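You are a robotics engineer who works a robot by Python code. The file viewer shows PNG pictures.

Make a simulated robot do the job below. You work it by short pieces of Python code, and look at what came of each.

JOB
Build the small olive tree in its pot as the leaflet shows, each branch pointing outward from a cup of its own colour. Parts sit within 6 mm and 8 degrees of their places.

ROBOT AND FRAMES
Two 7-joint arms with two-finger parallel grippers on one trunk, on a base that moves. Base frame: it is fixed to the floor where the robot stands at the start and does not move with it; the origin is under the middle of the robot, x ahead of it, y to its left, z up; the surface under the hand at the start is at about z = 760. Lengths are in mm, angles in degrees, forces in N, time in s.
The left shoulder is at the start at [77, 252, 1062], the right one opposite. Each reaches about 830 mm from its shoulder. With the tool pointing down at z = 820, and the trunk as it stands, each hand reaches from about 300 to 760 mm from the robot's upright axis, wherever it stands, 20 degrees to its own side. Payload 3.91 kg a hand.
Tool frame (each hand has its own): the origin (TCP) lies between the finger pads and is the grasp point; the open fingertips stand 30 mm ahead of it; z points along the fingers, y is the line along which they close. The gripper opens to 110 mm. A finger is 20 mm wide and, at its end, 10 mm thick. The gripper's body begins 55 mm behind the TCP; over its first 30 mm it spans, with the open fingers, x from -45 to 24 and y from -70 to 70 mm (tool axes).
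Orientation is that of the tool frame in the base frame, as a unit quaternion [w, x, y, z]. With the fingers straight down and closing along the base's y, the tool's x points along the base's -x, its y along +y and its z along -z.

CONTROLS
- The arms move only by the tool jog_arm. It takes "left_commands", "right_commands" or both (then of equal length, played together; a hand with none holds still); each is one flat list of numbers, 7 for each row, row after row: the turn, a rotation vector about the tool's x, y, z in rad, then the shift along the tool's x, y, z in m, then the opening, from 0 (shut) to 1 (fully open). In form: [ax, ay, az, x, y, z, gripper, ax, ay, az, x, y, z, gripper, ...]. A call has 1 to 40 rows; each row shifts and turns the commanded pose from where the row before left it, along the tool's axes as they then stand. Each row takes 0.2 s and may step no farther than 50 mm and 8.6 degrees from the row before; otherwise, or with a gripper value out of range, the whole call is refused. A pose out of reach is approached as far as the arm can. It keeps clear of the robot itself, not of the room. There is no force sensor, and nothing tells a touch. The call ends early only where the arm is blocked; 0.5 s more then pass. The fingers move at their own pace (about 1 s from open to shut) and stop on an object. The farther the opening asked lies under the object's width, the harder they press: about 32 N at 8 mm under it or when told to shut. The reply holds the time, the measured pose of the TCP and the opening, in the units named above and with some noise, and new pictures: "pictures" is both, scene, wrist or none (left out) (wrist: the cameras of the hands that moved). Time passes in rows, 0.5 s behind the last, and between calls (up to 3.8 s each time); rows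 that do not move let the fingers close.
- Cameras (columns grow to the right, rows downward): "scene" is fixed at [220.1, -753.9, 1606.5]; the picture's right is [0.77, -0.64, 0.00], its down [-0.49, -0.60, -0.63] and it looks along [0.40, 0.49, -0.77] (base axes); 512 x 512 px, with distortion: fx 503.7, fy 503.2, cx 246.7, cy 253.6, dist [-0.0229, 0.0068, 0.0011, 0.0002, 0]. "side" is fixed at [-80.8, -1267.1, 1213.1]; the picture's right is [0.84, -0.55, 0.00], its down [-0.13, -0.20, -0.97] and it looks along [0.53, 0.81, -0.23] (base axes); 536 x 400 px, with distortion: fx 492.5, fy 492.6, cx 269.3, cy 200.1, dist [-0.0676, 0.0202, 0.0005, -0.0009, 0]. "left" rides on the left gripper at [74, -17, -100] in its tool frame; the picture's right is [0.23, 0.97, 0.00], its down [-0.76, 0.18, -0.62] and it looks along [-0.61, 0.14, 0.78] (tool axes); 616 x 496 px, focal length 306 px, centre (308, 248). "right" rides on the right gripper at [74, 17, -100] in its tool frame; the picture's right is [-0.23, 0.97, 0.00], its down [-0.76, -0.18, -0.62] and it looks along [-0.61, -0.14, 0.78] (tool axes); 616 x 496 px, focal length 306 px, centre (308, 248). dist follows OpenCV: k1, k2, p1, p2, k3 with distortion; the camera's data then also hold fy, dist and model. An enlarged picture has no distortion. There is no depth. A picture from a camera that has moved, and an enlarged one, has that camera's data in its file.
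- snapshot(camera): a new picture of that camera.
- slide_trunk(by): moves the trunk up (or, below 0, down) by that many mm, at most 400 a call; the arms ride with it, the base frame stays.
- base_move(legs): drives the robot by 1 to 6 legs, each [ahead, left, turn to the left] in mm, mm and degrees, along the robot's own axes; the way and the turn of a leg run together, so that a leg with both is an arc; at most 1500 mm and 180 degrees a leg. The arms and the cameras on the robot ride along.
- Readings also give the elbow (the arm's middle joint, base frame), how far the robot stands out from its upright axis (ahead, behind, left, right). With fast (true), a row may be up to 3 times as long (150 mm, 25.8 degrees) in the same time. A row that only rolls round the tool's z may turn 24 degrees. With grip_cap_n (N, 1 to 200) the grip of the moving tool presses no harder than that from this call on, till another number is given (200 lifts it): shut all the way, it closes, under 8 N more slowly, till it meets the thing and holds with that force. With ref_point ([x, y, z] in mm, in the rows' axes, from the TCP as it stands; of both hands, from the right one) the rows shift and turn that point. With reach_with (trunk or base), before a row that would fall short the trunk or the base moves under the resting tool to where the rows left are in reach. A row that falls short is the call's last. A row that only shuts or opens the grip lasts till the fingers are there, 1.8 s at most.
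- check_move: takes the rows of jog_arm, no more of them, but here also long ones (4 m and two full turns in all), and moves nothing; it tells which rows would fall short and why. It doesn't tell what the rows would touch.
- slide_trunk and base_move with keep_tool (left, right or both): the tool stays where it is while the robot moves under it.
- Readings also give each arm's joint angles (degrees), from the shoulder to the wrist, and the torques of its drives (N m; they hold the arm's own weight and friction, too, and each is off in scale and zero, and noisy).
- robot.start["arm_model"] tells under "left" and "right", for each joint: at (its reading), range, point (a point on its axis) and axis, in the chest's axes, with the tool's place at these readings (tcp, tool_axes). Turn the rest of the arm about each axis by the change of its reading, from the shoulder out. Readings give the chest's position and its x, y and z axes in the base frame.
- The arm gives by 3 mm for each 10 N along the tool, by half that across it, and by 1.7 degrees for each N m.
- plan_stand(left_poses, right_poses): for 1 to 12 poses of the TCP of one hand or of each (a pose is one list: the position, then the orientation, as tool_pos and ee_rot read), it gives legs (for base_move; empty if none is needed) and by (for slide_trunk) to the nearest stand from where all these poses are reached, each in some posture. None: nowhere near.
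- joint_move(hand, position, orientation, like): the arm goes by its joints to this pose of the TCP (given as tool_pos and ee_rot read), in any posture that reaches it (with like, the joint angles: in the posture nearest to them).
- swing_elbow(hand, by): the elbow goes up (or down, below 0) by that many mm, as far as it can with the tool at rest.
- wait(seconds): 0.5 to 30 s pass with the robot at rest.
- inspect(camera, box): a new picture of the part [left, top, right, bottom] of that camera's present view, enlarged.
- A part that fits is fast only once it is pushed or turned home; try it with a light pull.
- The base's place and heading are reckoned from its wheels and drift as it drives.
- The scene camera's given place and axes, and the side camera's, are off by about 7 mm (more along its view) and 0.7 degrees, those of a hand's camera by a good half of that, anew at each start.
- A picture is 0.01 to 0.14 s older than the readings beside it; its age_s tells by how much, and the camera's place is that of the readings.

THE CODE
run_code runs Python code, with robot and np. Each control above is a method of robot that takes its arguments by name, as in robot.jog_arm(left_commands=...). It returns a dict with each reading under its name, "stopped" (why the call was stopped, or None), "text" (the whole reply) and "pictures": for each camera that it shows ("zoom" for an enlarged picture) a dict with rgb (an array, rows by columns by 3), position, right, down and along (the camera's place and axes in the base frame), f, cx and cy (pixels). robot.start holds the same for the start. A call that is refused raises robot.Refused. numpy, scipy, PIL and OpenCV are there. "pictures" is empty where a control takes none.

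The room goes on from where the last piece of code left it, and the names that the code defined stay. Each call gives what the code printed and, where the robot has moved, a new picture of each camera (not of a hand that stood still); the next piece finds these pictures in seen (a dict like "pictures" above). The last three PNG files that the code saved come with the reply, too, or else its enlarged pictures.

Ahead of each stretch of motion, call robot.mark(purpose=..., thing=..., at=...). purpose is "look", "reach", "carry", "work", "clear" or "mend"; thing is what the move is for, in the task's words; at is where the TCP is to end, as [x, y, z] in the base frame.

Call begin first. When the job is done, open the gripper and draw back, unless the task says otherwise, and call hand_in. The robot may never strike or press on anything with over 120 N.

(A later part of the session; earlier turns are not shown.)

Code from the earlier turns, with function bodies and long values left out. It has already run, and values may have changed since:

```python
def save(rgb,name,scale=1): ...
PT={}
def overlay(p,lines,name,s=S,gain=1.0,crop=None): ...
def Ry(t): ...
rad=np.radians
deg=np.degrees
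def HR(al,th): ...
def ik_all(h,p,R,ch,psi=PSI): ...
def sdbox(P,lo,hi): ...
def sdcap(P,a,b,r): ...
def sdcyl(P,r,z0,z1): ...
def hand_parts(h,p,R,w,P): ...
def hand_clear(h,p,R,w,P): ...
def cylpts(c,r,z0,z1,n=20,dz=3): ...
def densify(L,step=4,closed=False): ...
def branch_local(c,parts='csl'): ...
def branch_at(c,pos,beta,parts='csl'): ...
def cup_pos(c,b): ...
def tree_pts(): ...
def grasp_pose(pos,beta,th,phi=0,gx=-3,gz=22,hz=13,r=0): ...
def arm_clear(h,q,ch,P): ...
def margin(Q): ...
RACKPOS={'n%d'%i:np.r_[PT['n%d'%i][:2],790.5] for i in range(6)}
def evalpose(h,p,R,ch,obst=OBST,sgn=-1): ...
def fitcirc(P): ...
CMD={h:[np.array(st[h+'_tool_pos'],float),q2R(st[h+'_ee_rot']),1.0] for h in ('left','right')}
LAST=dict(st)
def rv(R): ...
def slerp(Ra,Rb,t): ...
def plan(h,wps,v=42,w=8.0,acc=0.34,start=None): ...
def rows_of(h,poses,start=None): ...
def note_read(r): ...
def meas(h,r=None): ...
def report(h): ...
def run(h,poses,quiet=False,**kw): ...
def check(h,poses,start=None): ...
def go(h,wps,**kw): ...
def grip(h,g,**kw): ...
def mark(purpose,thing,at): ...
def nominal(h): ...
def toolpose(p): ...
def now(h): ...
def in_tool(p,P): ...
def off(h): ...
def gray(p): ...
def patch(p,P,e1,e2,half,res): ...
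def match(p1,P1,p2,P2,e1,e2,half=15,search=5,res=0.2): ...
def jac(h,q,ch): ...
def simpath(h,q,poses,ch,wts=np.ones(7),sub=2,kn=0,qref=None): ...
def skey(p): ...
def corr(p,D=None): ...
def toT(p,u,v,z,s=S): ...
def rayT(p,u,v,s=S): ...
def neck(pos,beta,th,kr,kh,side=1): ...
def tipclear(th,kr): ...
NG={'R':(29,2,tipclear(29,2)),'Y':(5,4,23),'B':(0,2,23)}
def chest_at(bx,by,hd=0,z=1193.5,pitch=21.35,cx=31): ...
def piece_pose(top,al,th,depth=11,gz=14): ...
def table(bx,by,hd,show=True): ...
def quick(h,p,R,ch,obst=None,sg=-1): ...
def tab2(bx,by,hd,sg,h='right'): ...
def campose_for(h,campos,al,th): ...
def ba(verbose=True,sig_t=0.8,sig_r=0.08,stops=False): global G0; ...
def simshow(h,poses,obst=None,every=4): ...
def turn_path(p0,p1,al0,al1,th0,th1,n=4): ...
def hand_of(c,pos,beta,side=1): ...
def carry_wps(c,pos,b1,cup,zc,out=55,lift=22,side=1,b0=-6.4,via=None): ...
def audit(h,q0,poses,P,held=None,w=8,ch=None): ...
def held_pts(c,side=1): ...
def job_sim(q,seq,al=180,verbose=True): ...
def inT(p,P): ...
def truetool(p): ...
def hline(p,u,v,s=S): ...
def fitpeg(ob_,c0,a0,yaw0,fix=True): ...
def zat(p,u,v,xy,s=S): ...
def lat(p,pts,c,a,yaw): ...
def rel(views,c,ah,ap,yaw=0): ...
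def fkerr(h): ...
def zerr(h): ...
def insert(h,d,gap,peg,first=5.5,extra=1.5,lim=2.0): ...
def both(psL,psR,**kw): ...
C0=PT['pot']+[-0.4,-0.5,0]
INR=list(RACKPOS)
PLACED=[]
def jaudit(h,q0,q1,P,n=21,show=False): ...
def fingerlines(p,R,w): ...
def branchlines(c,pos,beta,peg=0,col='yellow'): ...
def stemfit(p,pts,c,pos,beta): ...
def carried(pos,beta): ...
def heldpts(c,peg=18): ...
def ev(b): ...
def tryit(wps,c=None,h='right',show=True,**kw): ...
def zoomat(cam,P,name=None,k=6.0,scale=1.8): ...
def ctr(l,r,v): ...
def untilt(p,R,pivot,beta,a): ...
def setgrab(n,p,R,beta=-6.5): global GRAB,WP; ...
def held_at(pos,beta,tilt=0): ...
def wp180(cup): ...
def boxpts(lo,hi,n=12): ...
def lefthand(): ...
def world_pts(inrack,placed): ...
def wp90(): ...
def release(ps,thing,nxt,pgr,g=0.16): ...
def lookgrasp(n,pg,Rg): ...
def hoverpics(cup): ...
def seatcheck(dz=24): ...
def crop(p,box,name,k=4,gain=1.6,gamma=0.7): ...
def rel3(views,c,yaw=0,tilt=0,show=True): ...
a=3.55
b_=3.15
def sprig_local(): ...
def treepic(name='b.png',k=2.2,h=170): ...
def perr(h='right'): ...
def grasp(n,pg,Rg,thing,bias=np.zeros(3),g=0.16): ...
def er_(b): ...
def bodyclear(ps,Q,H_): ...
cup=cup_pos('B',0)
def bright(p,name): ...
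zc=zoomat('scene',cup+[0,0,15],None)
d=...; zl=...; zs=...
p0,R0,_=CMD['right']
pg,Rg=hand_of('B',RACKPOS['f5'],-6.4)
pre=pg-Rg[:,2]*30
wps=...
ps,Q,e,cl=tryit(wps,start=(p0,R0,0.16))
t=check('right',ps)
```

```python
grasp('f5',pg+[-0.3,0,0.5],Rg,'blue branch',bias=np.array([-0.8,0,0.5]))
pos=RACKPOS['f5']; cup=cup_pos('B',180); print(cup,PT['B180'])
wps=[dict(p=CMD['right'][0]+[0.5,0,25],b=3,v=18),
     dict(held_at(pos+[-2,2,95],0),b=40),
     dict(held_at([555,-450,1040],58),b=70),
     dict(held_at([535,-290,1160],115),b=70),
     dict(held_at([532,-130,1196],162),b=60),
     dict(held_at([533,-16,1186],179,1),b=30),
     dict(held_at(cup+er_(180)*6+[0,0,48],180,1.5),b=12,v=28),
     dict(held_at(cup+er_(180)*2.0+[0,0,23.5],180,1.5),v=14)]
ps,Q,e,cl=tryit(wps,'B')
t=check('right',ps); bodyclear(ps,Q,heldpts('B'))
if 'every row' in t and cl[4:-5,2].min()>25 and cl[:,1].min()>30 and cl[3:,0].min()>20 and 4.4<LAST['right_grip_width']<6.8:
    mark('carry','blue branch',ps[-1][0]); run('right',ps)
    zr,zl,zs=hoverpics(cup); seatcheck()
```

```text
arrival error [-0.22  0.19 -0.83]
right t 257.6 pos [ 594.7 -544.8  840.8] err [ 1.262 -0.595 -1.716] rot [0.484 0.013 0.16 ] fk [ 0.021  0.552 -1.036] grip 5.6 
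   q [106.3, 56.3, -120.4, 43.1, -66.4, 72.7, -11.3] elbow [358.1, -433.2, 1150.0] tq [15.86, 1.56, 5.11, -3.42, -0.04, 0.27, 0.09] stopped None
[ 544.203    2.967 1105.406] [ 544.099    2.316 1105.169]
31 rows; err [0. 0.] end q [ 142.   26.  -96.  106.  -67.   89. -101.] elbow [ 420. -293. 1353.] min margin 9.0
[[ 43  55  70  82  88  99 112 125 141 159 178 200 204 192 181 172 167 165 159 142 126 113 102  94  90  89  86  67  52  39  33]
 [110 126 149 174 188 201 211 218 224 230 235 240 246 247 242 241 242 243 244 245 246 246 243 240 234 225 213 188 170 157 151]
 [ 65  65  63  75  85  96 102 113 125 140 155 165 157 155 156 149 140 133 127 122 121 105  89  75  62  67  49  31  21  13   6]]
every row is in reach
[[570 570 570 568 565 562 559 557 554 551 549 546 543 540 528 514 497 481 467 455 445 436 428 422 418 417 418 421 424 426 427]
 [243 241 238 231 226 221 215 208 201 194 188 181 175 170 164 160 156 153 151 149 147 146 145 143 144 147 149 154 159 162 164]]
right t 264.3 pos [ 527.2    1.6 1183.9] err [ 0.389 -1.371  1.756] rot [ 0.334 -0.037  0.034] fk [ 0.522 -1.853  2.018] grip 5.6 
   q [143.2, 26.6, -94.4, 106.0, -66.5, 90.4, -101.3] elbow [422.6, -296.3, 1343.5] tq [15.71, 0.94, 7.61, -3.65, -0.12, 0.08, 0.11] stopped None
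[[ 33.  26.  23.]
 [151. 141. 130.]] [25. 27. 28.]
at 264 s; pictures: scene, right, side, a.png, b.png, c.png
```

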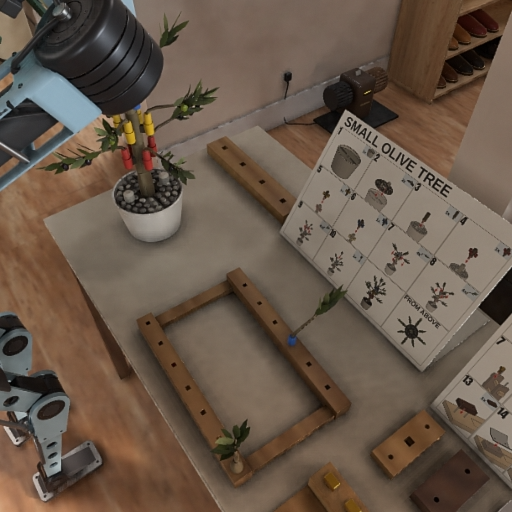

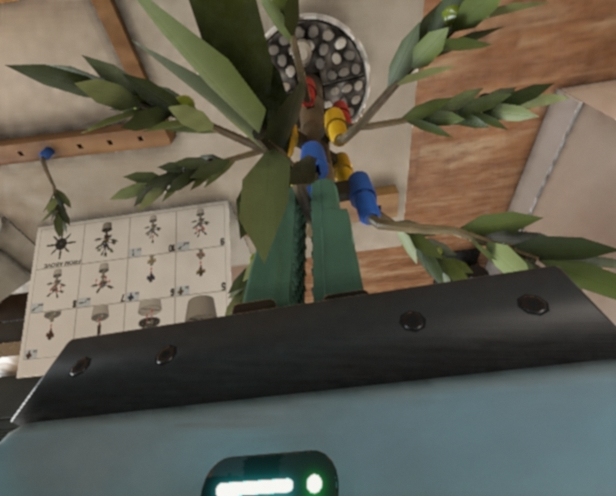

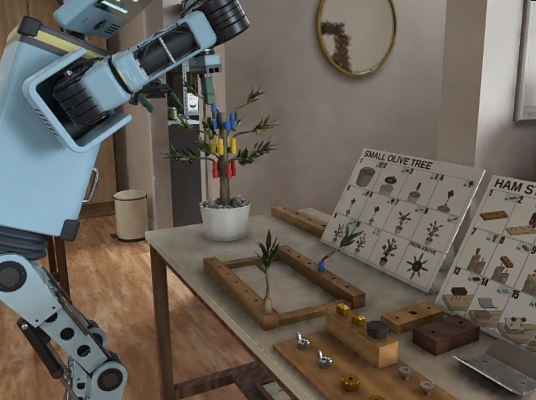

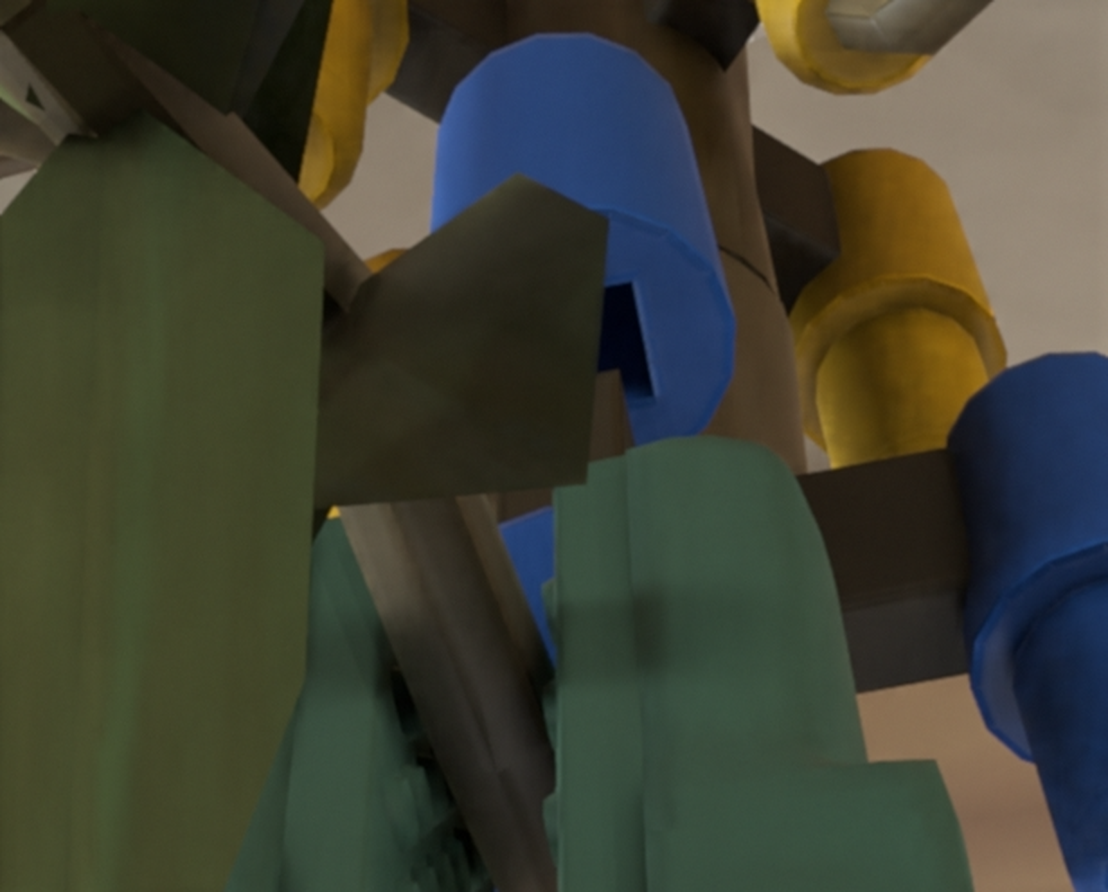

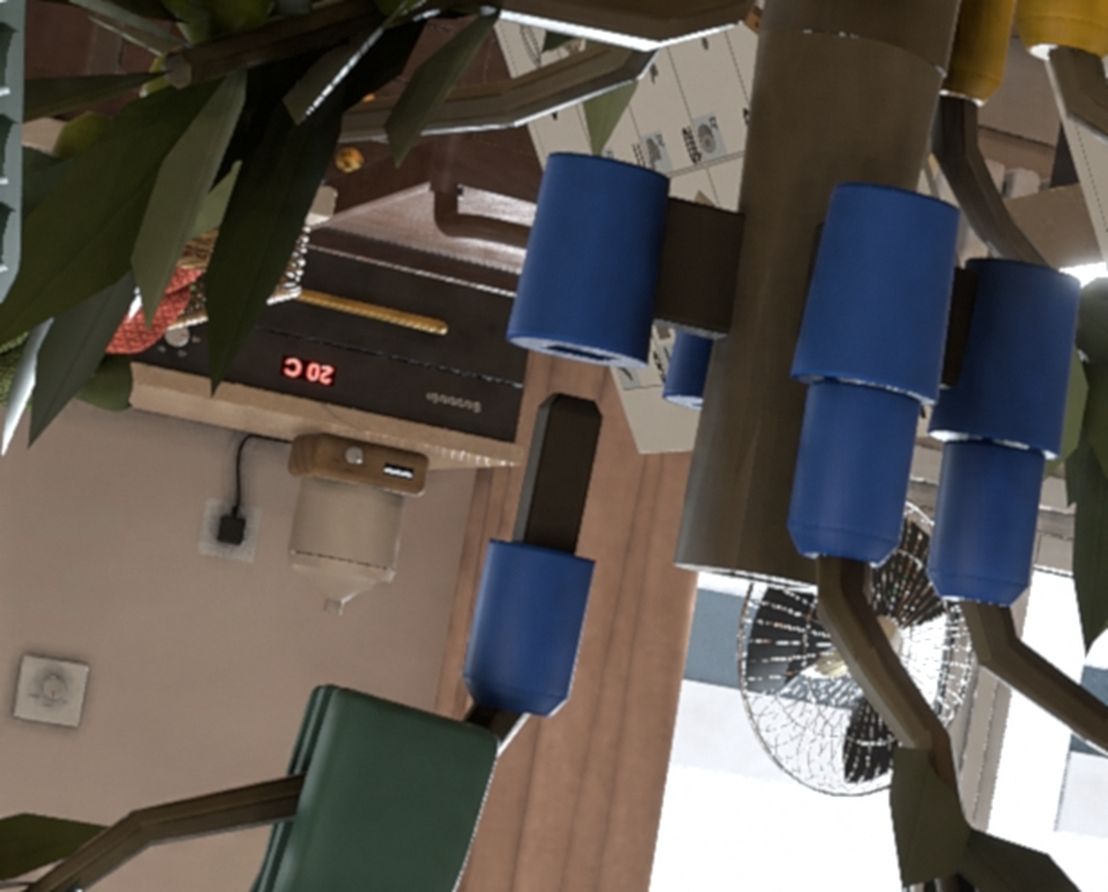

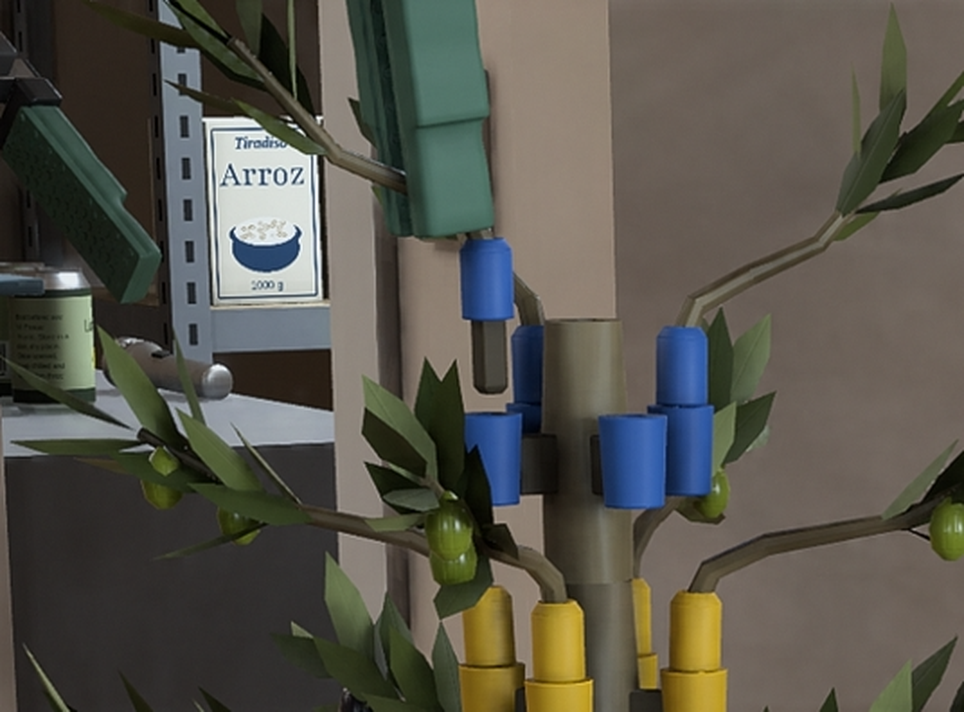

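```python
d,gap=rel3([(zr,[(633,282,(a,-a,0)),(654,397,(-a,-a,0))],[(619,370,(b_,-b_,-18.5))],1),
      (zl,[(577,351,(0,0,0))],[(569.5,None,(0,0,-17.5)),(None,550.5,(0,0,0))],1),
      (zs,[(488.8,414.5,(0,0,0))],[(None,319.5,(0,0,0)),(None,393,(0,0,-19.5)),(490.2,None,(0,0,-17.5))],1)],cup,180)
```

```text
d [ 0.53 -0.76] gap 25.34 res [ 0.06 -0.07 -0.07 -0.34 -0.23 -0.13  0.18] sd [0.65 0.92 0.57]
at 264 s; pictures: none, as the robot has not moved
```

```python
d=np.array([0.4,-0.45])
mark('carry','blue branch',CMD['right'][0]+[-d[0],-d[1],-24.9])
ok=insert('right',d,24.9,19.5,first=4.5,extra=0.0,lim=1.8)
zr,zl,zs=hoverpics(cup)
```

```text
right t 265.4 pos [ 526.4    2.1 1174. ] err [-0.011 -1.321  1.756] rot [ 0.334 -0.037  0.034] fk [-0.244 -1.736  2.131] grip 5.6 
   q [142.4, 26.8, -94.8, 107.2, -67.4, 89.4, -100.5] elbow [422.3, -298.6, 1341.9] tq [15.27, 0.91, 7.72, -3.65, -0.1, 0.09, 0.06] stopped None
lag 0.08
right t 266.6 pos [ 526.7    2.3 1158.6] err [ 0.289 -1.121  1.356] rot [ 0.334 -0.037  0.034] fk [ 0.156 -1.666  1.846] grip 5.6 
   q [141.0, 27.0, -95.5, 108.6, -69.1, 88.1, -99.7] elbow [425.3, -297.3, 1336.2] tq [15.37, 0.59, 7.46, -3.41, -0.16, 0.06, 0.14] stopped None
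lag at seat -0.23
at 267 s; pictures: scene, right, side, a.png, b.png, c.png
```

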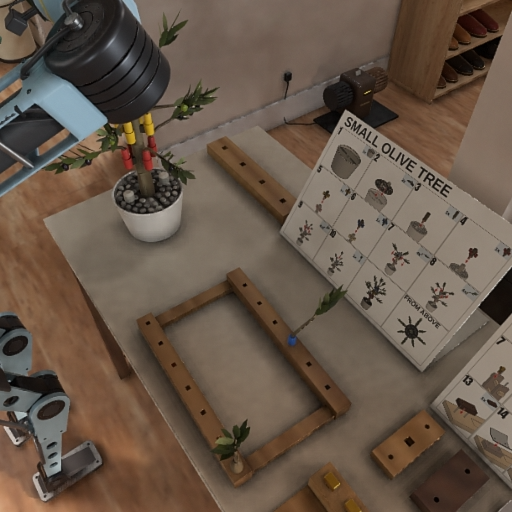

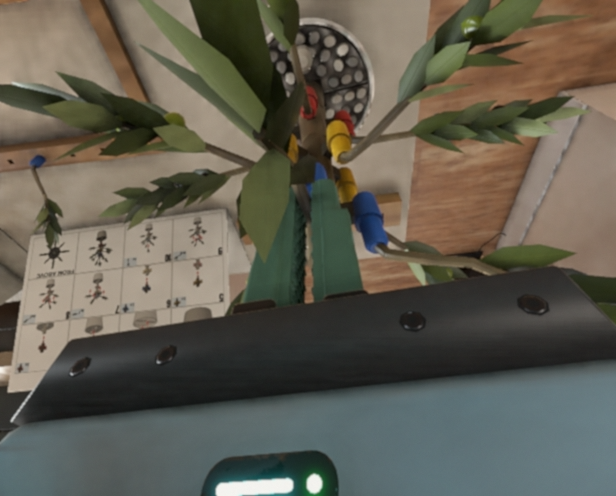

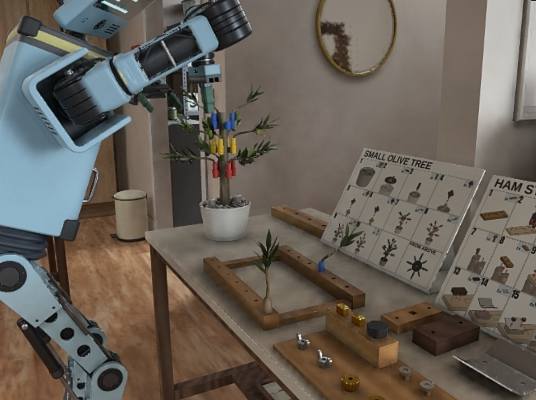

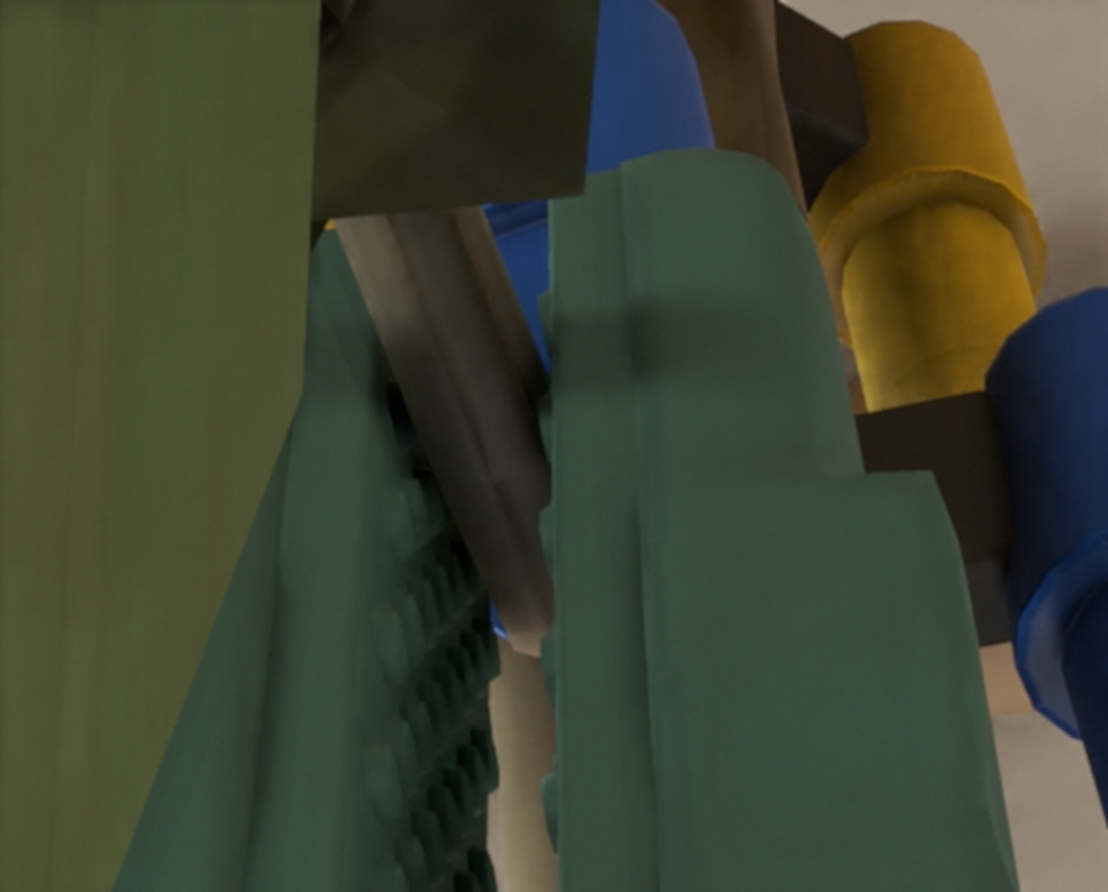

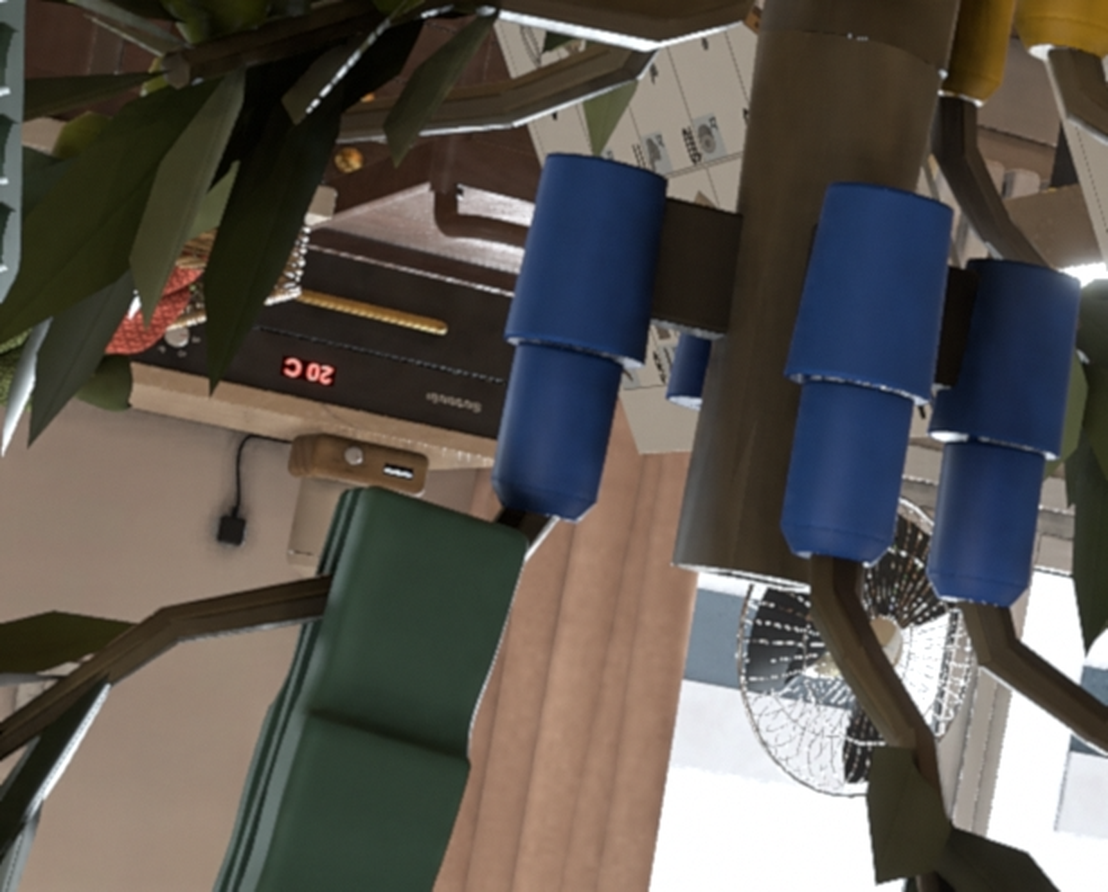

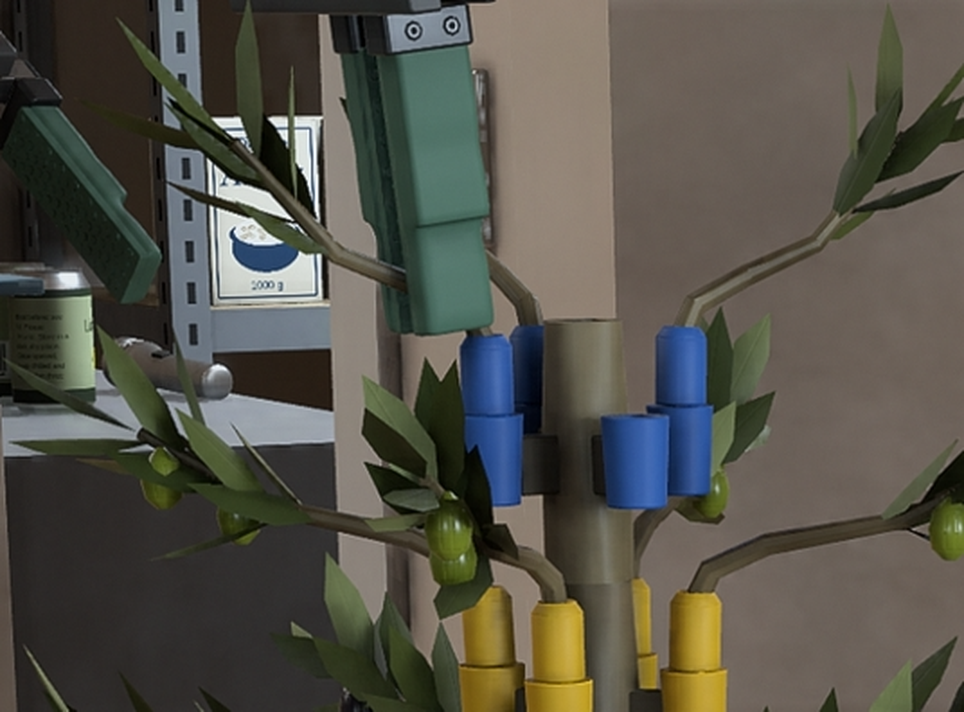

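```python
PLACED.append(('B',180)); WP=world_pts(INR,PLACED)
NG['B']=(4,2.5,24)
p0,R0,_=CMD['right']
RACKPOS['f3']=RACKPOS['f3']+[-0.5,-0.7,0]
pg,Rg=hand_of('B',RACKPOS['f3'],-6.4); pre=pg-Rg[:,2]*30
wps=[dict(p=p0+[0,0,30],g=0.16,b=14,v=22),
     dict(p=p0+[8,-40,58],R=HR(168,7),g=0.18,b=35,v=38),
     dict(p=np.array([560,-190,1205.]),R=HR(112,6),g=0.22,b=70),
     dict(p=np.array([590,-350,1120.]),R=HR(52,5),g=0.22,b=70),
     dict(p=pg-Rg[:,2]*110+[-4,8,0],R=HR(-2,4),b=45),
     dict(p=pre,R=Rg,v=30)]
ps,Q,e,cl=tryit(wps,start=(p0,R0,0.16))
t=check('right',ps)
if 'every row' in t and cl[3:-2,0].min()>18 and cl[:,1].min()>30:
    release(ps,'blue branch','blue branch',pg)
    z1=lookgrasp('f3',pg,Rg); treepic(h=220,k=1.9)
    z3=zoomat('side',RACKPOS['f3']+[20,0,40],None,k=5); overlay(z3,branchlines('B',RACKPOS['f3'],-6.4),'c.png',gain=1.3)
```

```text
30 rows; err [0. 0.] end q [ 119.   60. -128.   72.  -74.   66.   13.] elbow [ 343. -449. 1200.] min margin 16.0
[[  5  10  21  41  56  65  68  75  83  93 103 115 129 125 124 124 127 132 137 146 153 143 118  94  71  55  36  30  21  16]
 [ 92 111 126 141 146 150 154 159 165 172 179 187 196 206 216 220 224 225 224 221 219 209 199 192 187 184 178 151 132 125]
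 [ 99  99  99  99  99  99  99  99  99  99  99  99  99  99  99  99  99  99  99  99  99  99  99  99  99  99  99  99  99  99]]
every row is in reach
opened 17.5
right t 273.7 pos [ 605.3 -440.9  873.1] err [-0.474  0.006  0.744] rot [0.259 0.232 0.312] fk [ 0.797 -0.623 -0.221] grip 23.6 
   q [117.3, 61.6, -121.6, 72.7, -77.5, 69.6, 13.4] elbow [335.9, -454.1, 1184.3] tq [14.88, -1.23, 7.09, -1.99, 0.08, 0.11, 0.07] stopped None
at 274 s; pictures: scene, right, side, a.png, b.png, c.png
```

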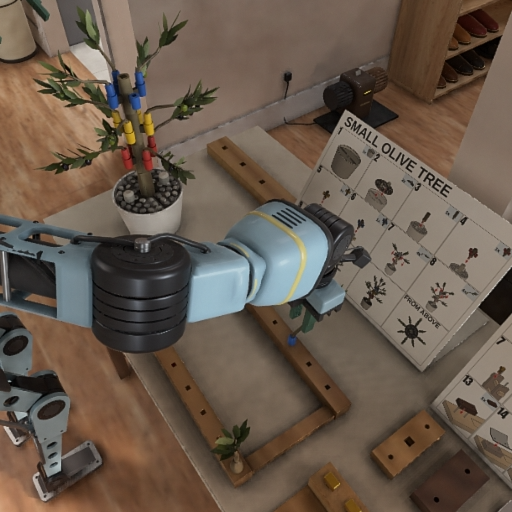

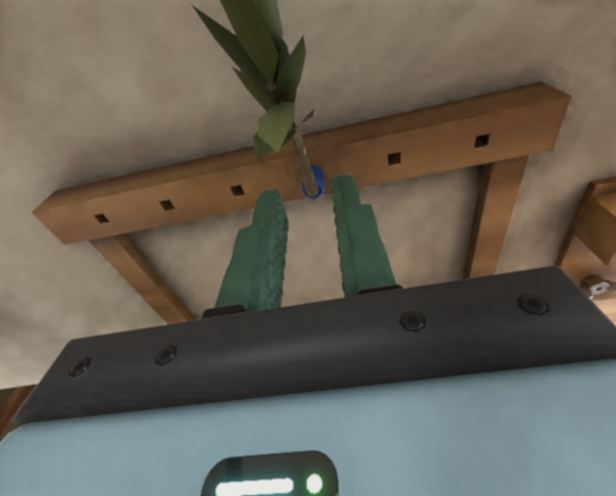

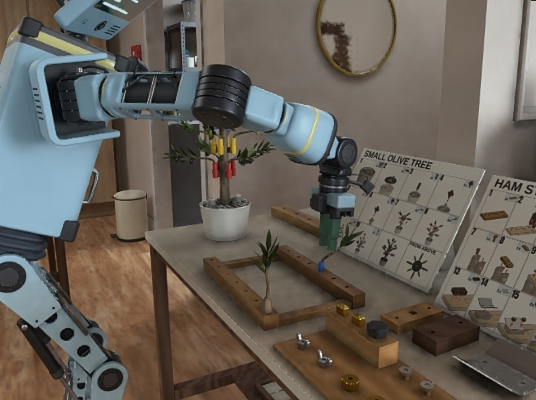

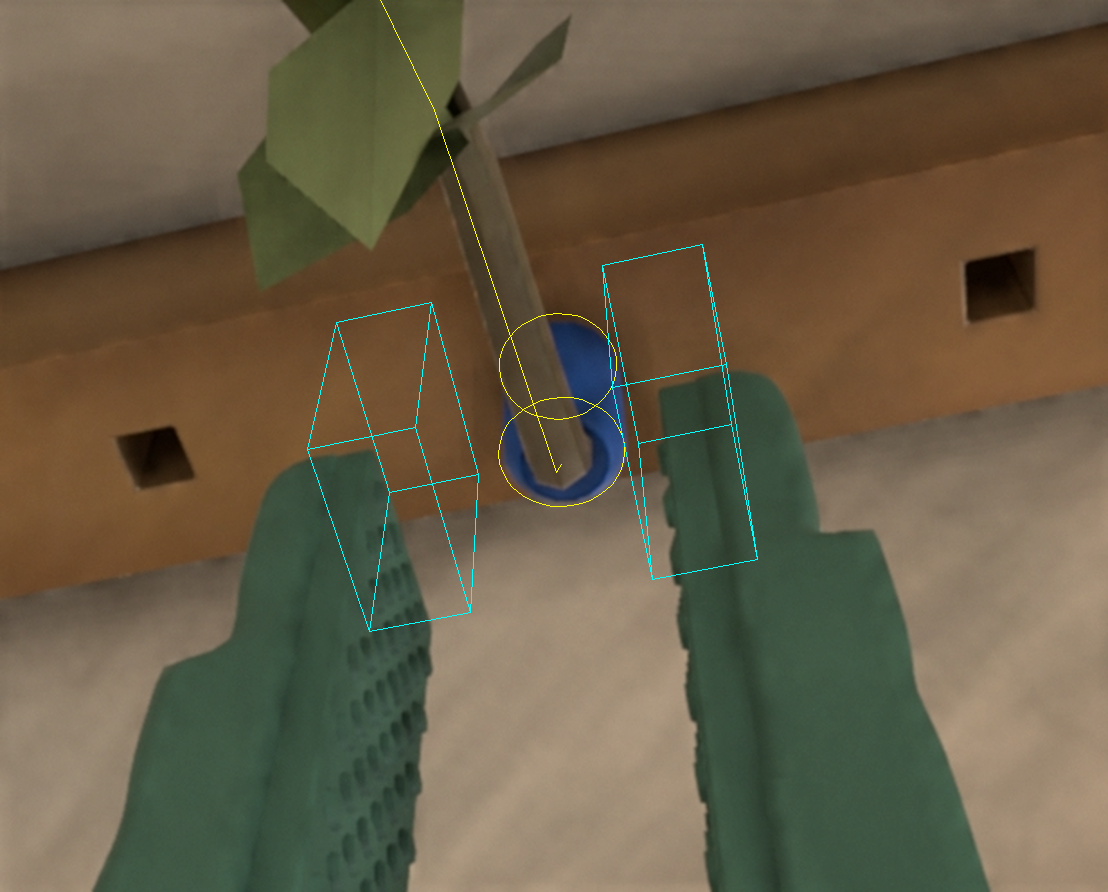

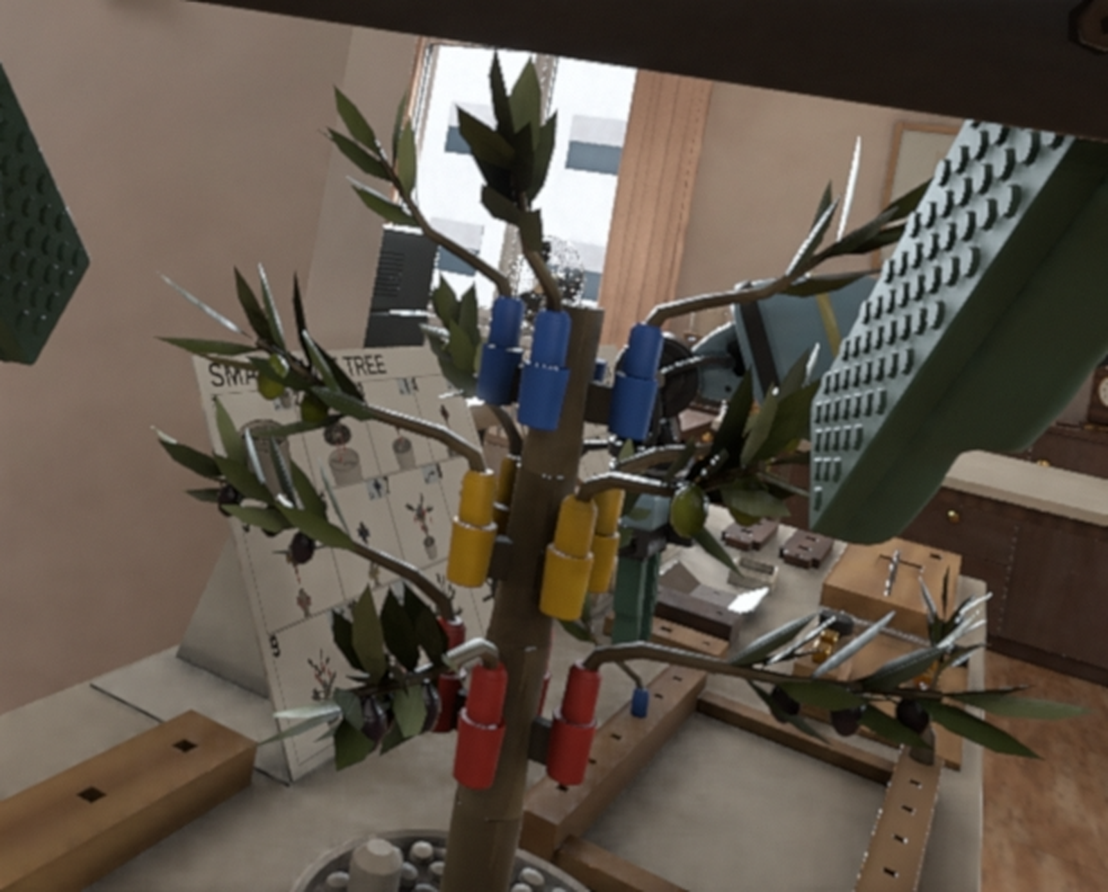

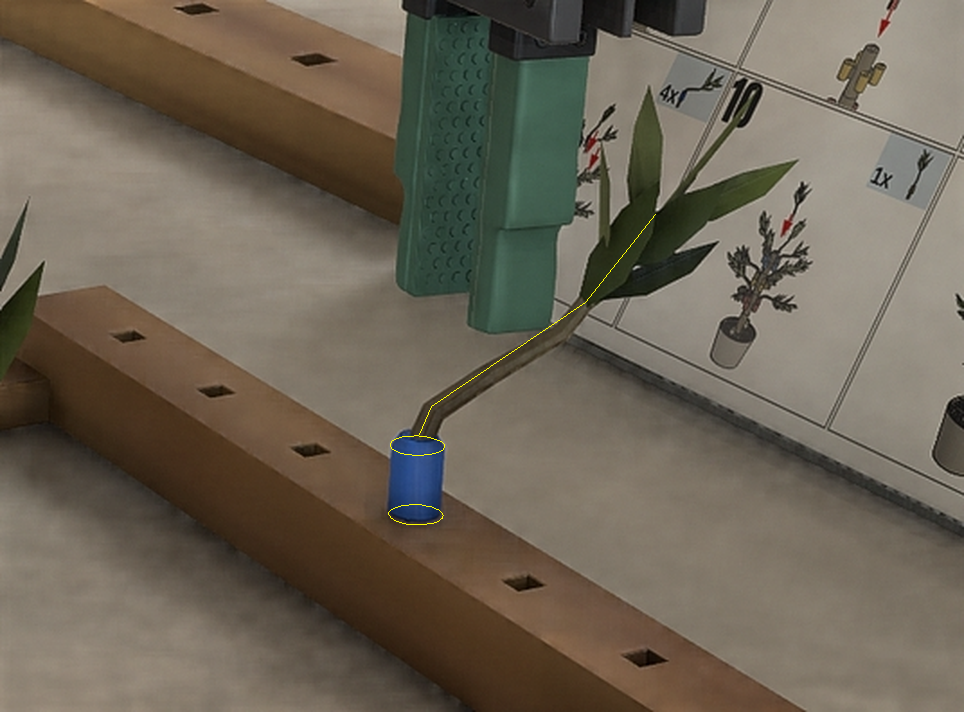

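```python
grasp('f3',pg+[0,0,0.3],Rg,'blue branch',bias=np.array([-0.3,0,0.3]))
pos=RACKPOS['f3']; cup=cup_pos('B',270); print(cup,PT['B270'])
wps=[dict(p=CMD['right'][0]+[0.3,0,25],b=3,v=18),
     dict(held_at(pos+[-2,4,100],-10),b=40),
     dict(held_at([582,-335,1085],-45),b=70),
     dict(held_at([575,-160,1178],-82),b=60),
     dict(held_at([573.2,-48,1170],-90,1),b=30),
     dict(held_at(cup+er_(-90)*5+[0,0,42],-90,1.5),b=10,v=28),
     dict(held_at(cup+er_(-90)*1.8+[0,0,23.5],-90,1.5),v=14)]
ps,Q,e,cl=tryit(wps,'B')
t=check('right',ps)
if 'every row' in t and cl[4:-5,2].min()>25 and cl[:,1].min()>30 and cl[3:,0].min()>20 and 4.4<LAST['right_grip_width']<6.8:
    mark('carry','blue branch',ps[-1][0]); run('right',ps)
    zr,zl,zs=hoverpics(cup); seatcheck()
```

```text
arrival error [ 1.18 -0.22 -1.45]
right t 275.6 pos [ 603.3 -439.5  844.4] err [0.73  1.021 0.358] rot [0.266 0.346 0.312] fk [ 1.129  0.355 -2.157] grip 5.6 
   q [113.2, 60.5, -121.4, 71.2, -77.3, 66.0, 13.4] elbow [341.3, -451.3, 1172.2] tq [15.49, 0.37, 6.3, -1.5, 0.05, 0.32, 0.16] stopped None
[ 573.203  -26.033 1105.406] [ 573.005  -26.035 1105.11 ]
20 rows; err [0. 0.] end q [ 150.   28. -111.   96.  -55.   84.  150.] elbow [ 399. -304. 1376.] min margin 17.0
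[[131 139 151 170 172 160 159 160 149 141 137 140 129 113 102  97  74  52  38  32]
 [147 155 167 180 190 202 219 238 246 248 246 244 236 222 205 188 173 155 142 135]
 [ 96 103 115 134 154 176 179 159 140 120 104  99 108  97  81  64  42  22  13   7]]
every row is in reach
right t 280.0 pos [ 572.5  -42.  1184.5] err [-0.728 -1.005  1.701] rot [0.255 0.315 0.231] fk [ 0.969 -0.193  3.444] grip 5.6 
   q [150.5, 28.3, -110.6, 95.5, -54.7, 85.1, 149.9] elbow [401.2, -308.0, 1372.7] tq [15.87, -0.79, 7.73, -4.48, 0.05, 0.09, 0.06] stopped None
[[ 32.  25.  22.]
 [135. 124. 113.]] [21. 21. 21.]
at 280 s; pictures: scene, right, side, a.png, b.png, c.png
```

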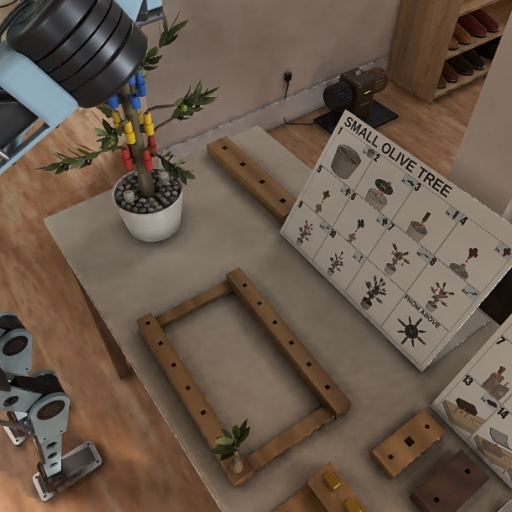

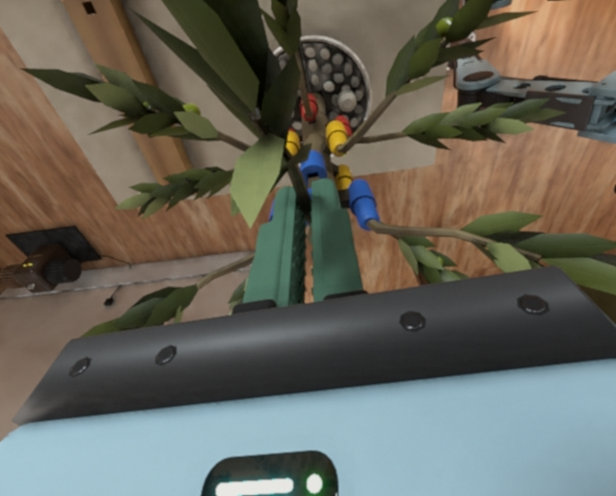

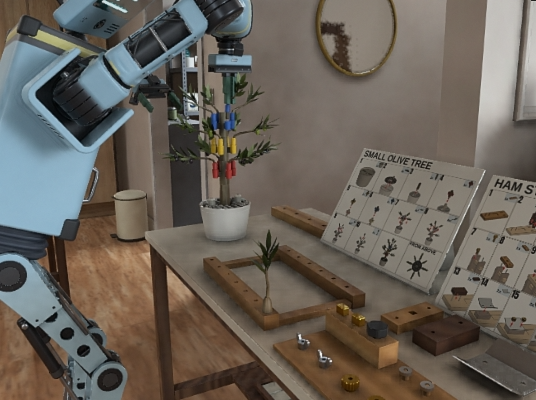

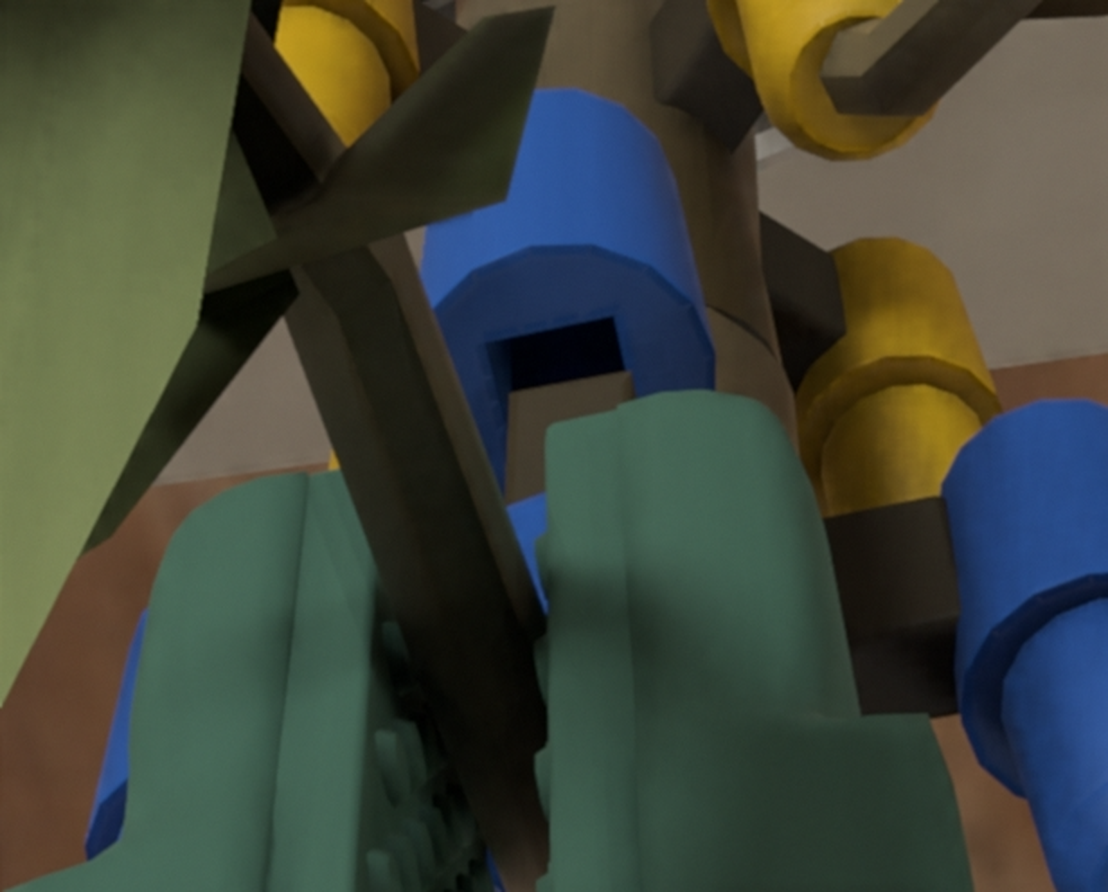

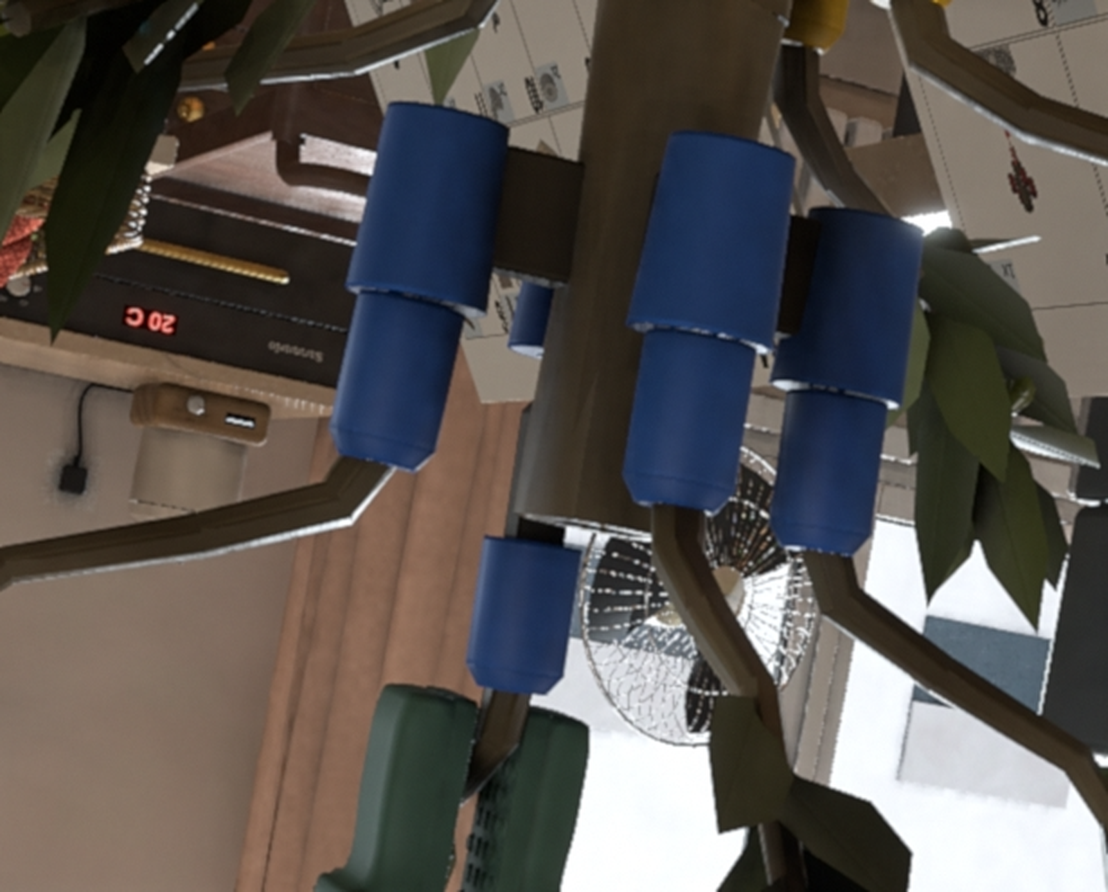

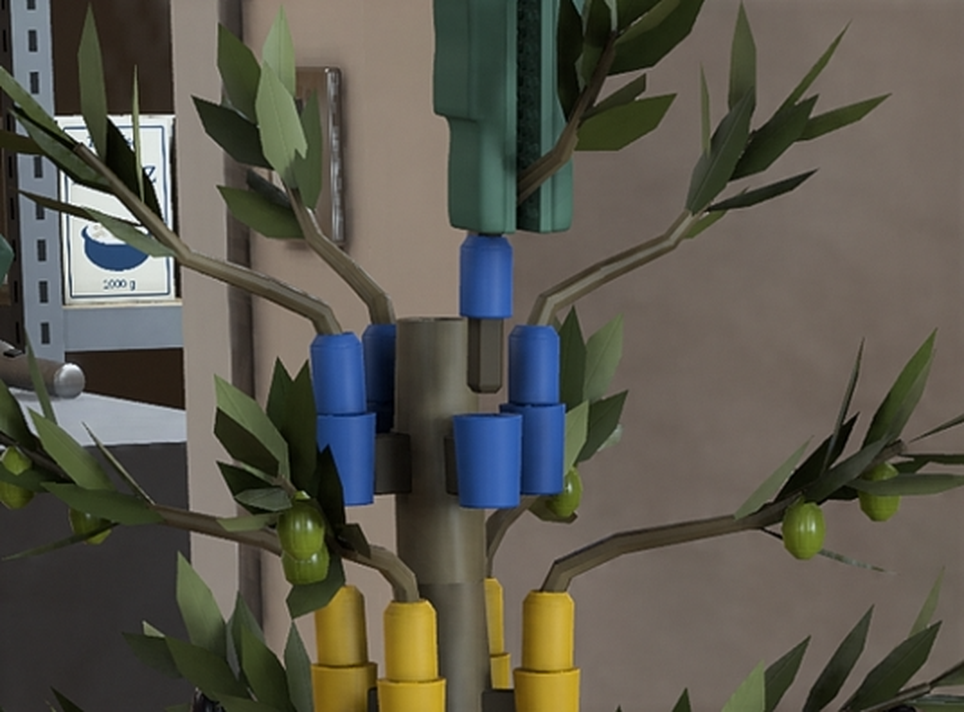

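```python
d,gap=rel3([(zr,[(485,344,(a,a,0)),(613,317,(a,-a,0))],[(509,393,(b_,b_,-18.5)),(631,371,(b_,-b_,-18.5))],1),
      (zs,[(487.7,415.5,(0,0,0))],[(None,317.5,(0,0,0)),(None,392,(0,0,-19.5)),(485.2,None,(0,0,-17.5))],1)],cup,-90)
def lean(views,c):
    A=[];b=[]
    for p,(u1,v1),(u2,v2) in views:
        n,d1=hline(p,u1,v1); n2,d2=hline(p,u2,v2); z1=zat(p,u1,v1,c[:2]); z2=zat(p,u2,v2,c[:2])
        s=((d1-n@c[:2])-(d2-n2@c[:2]))/(z1-z2); A.append(n); b.append(deg(s)); print(p['cam'],n.round(2),round(deg(s),2))
    return np.linalg.lstsq(np.array(A),np.array(b),rcond=None)[0]
crop(zs,(420,220,560,420),'a.png',5,1.3); crop(zl,(440,380,620,720),'b.png',3,1.3)
print(lean([(zs,(486.5,250),(485.2,385)),(zl,(516,668),(531.5,543))],cup))
print('tree',lean([(zs,(432,322),(447,700)),(zl,(588,515),(688,20))],C0))
```

```text
d [-1.09 -0.8 ] gap 25.79 res [ 0.27  0.01 -0.41 -0.06 -0.02 -0.01 -0.15] sd [0.64 0.87 0.73]
side [-0.89  0.46] -2.06
left [0.97 0.26] 2.93
[2.794 0.887]
side [-0.89  0.46] 0.66
left [0.96 0.27] -1.38
tree [-1.188 -0.88 ]
at 280 s; pictures: a.png, b.png
```

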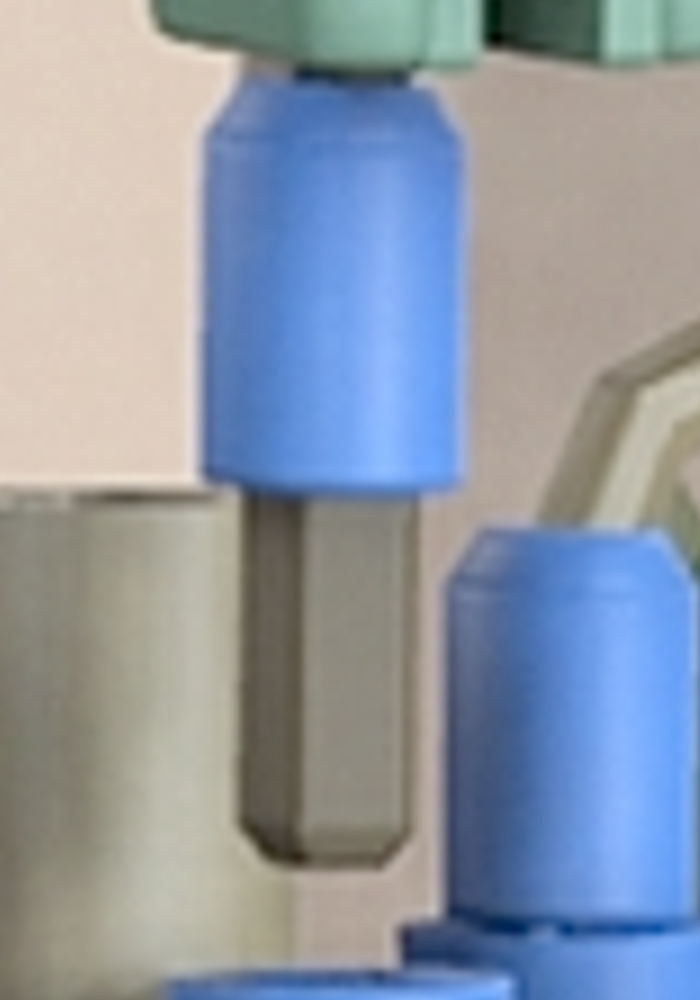

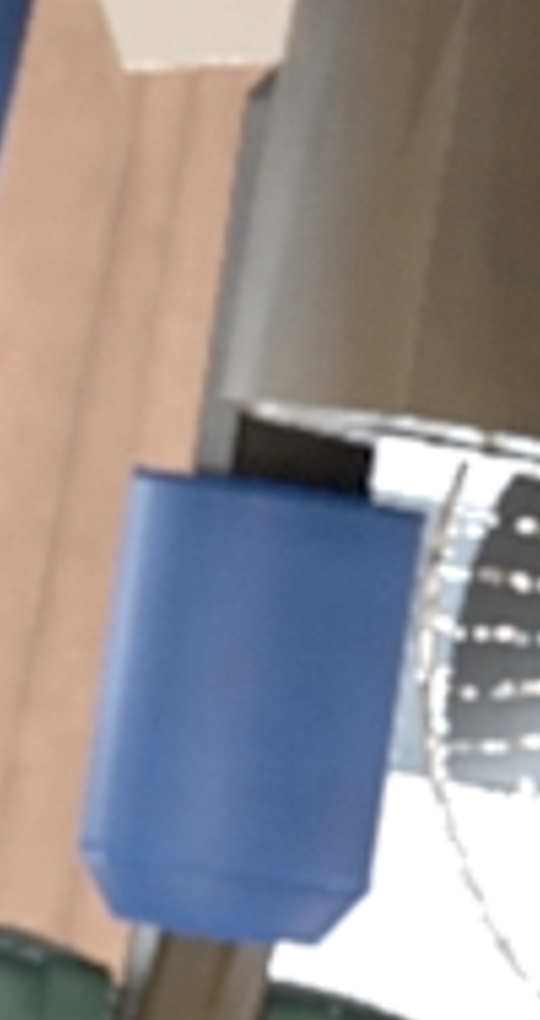

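```python
def insert2(h,d,gap,peg,Rr_,pivot,first=4.5,extra=0.0,lim=1.8):
    p=CMD[h][0].copy(); R,g=CMD[h][1],CMD[h][2]; z0=zerr(h); tip=gap-peg
    p=pivot+Rr_@(p-pivot)-[d[0],d[1],0]; R=Rr_@R
    zs=[-min(0.5,max(tip-2,0)),-max(tip-2.5,0.5),-(tip+0.5),-(tip+first)]
    run(h,[(p+[0,0,z],R,g) for z in zs]); dz=zerr(h)-z0; print('lag',round(dz,2))
    if dz>lim: print('NOT FREE'); return False
    go(h,[dict(p=p+[0,0,-gap-extra])],v=9); print('lag at seat',round(zerr(h)-z0,2)); return True
d=np.array([-1.05,-0.65])
mark('carry','blue branch',CMD['right'][0]+[-d[0]-2,-d[1],-25.2])
ok=insert2('right',d,25.2,19.5,Ry(rad(-2.0)),cup+[0,0,7])
zr,zl,zs=hoverpics(cup)
```

```text
right t 281.3 pos [ 572.   -41.2 1173.6] err [ 0.178 -0.855  1.043] rot [0.253 0.209 0.19 ] fk [1.686 0.889 2.341] grip 5.6 
   q [150.3, 28.9, -111.1, 98.3, -57.1, 82.3, 151.5] elbow [399.1, -309.5, 1370.3] tq [15.91, 0.26, 7.32, -4.22, 0.02, 0.09, 0.1] stopped None
lag -0.99
right t 282.5 pos [ 572.5  -39.9 1159.6] err [0.678 0.445 2.043] rot [0.415 0.209 0.192] fk [1.967 0.002 2.48 ] grip 5.6 
   q [149.2, 29.3, -111.8, 99.7, -58.4, 80.6, 152.2] elbow [403.3, -308.5, 1361.2] tq [15.39, -0.17, 7.25, -3.65, -0.06, -0.02, 0.12] stopped None
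lag at seat -0.64
at 283 s; pictures: scene, right, side, a.png, b.png, c.png
```

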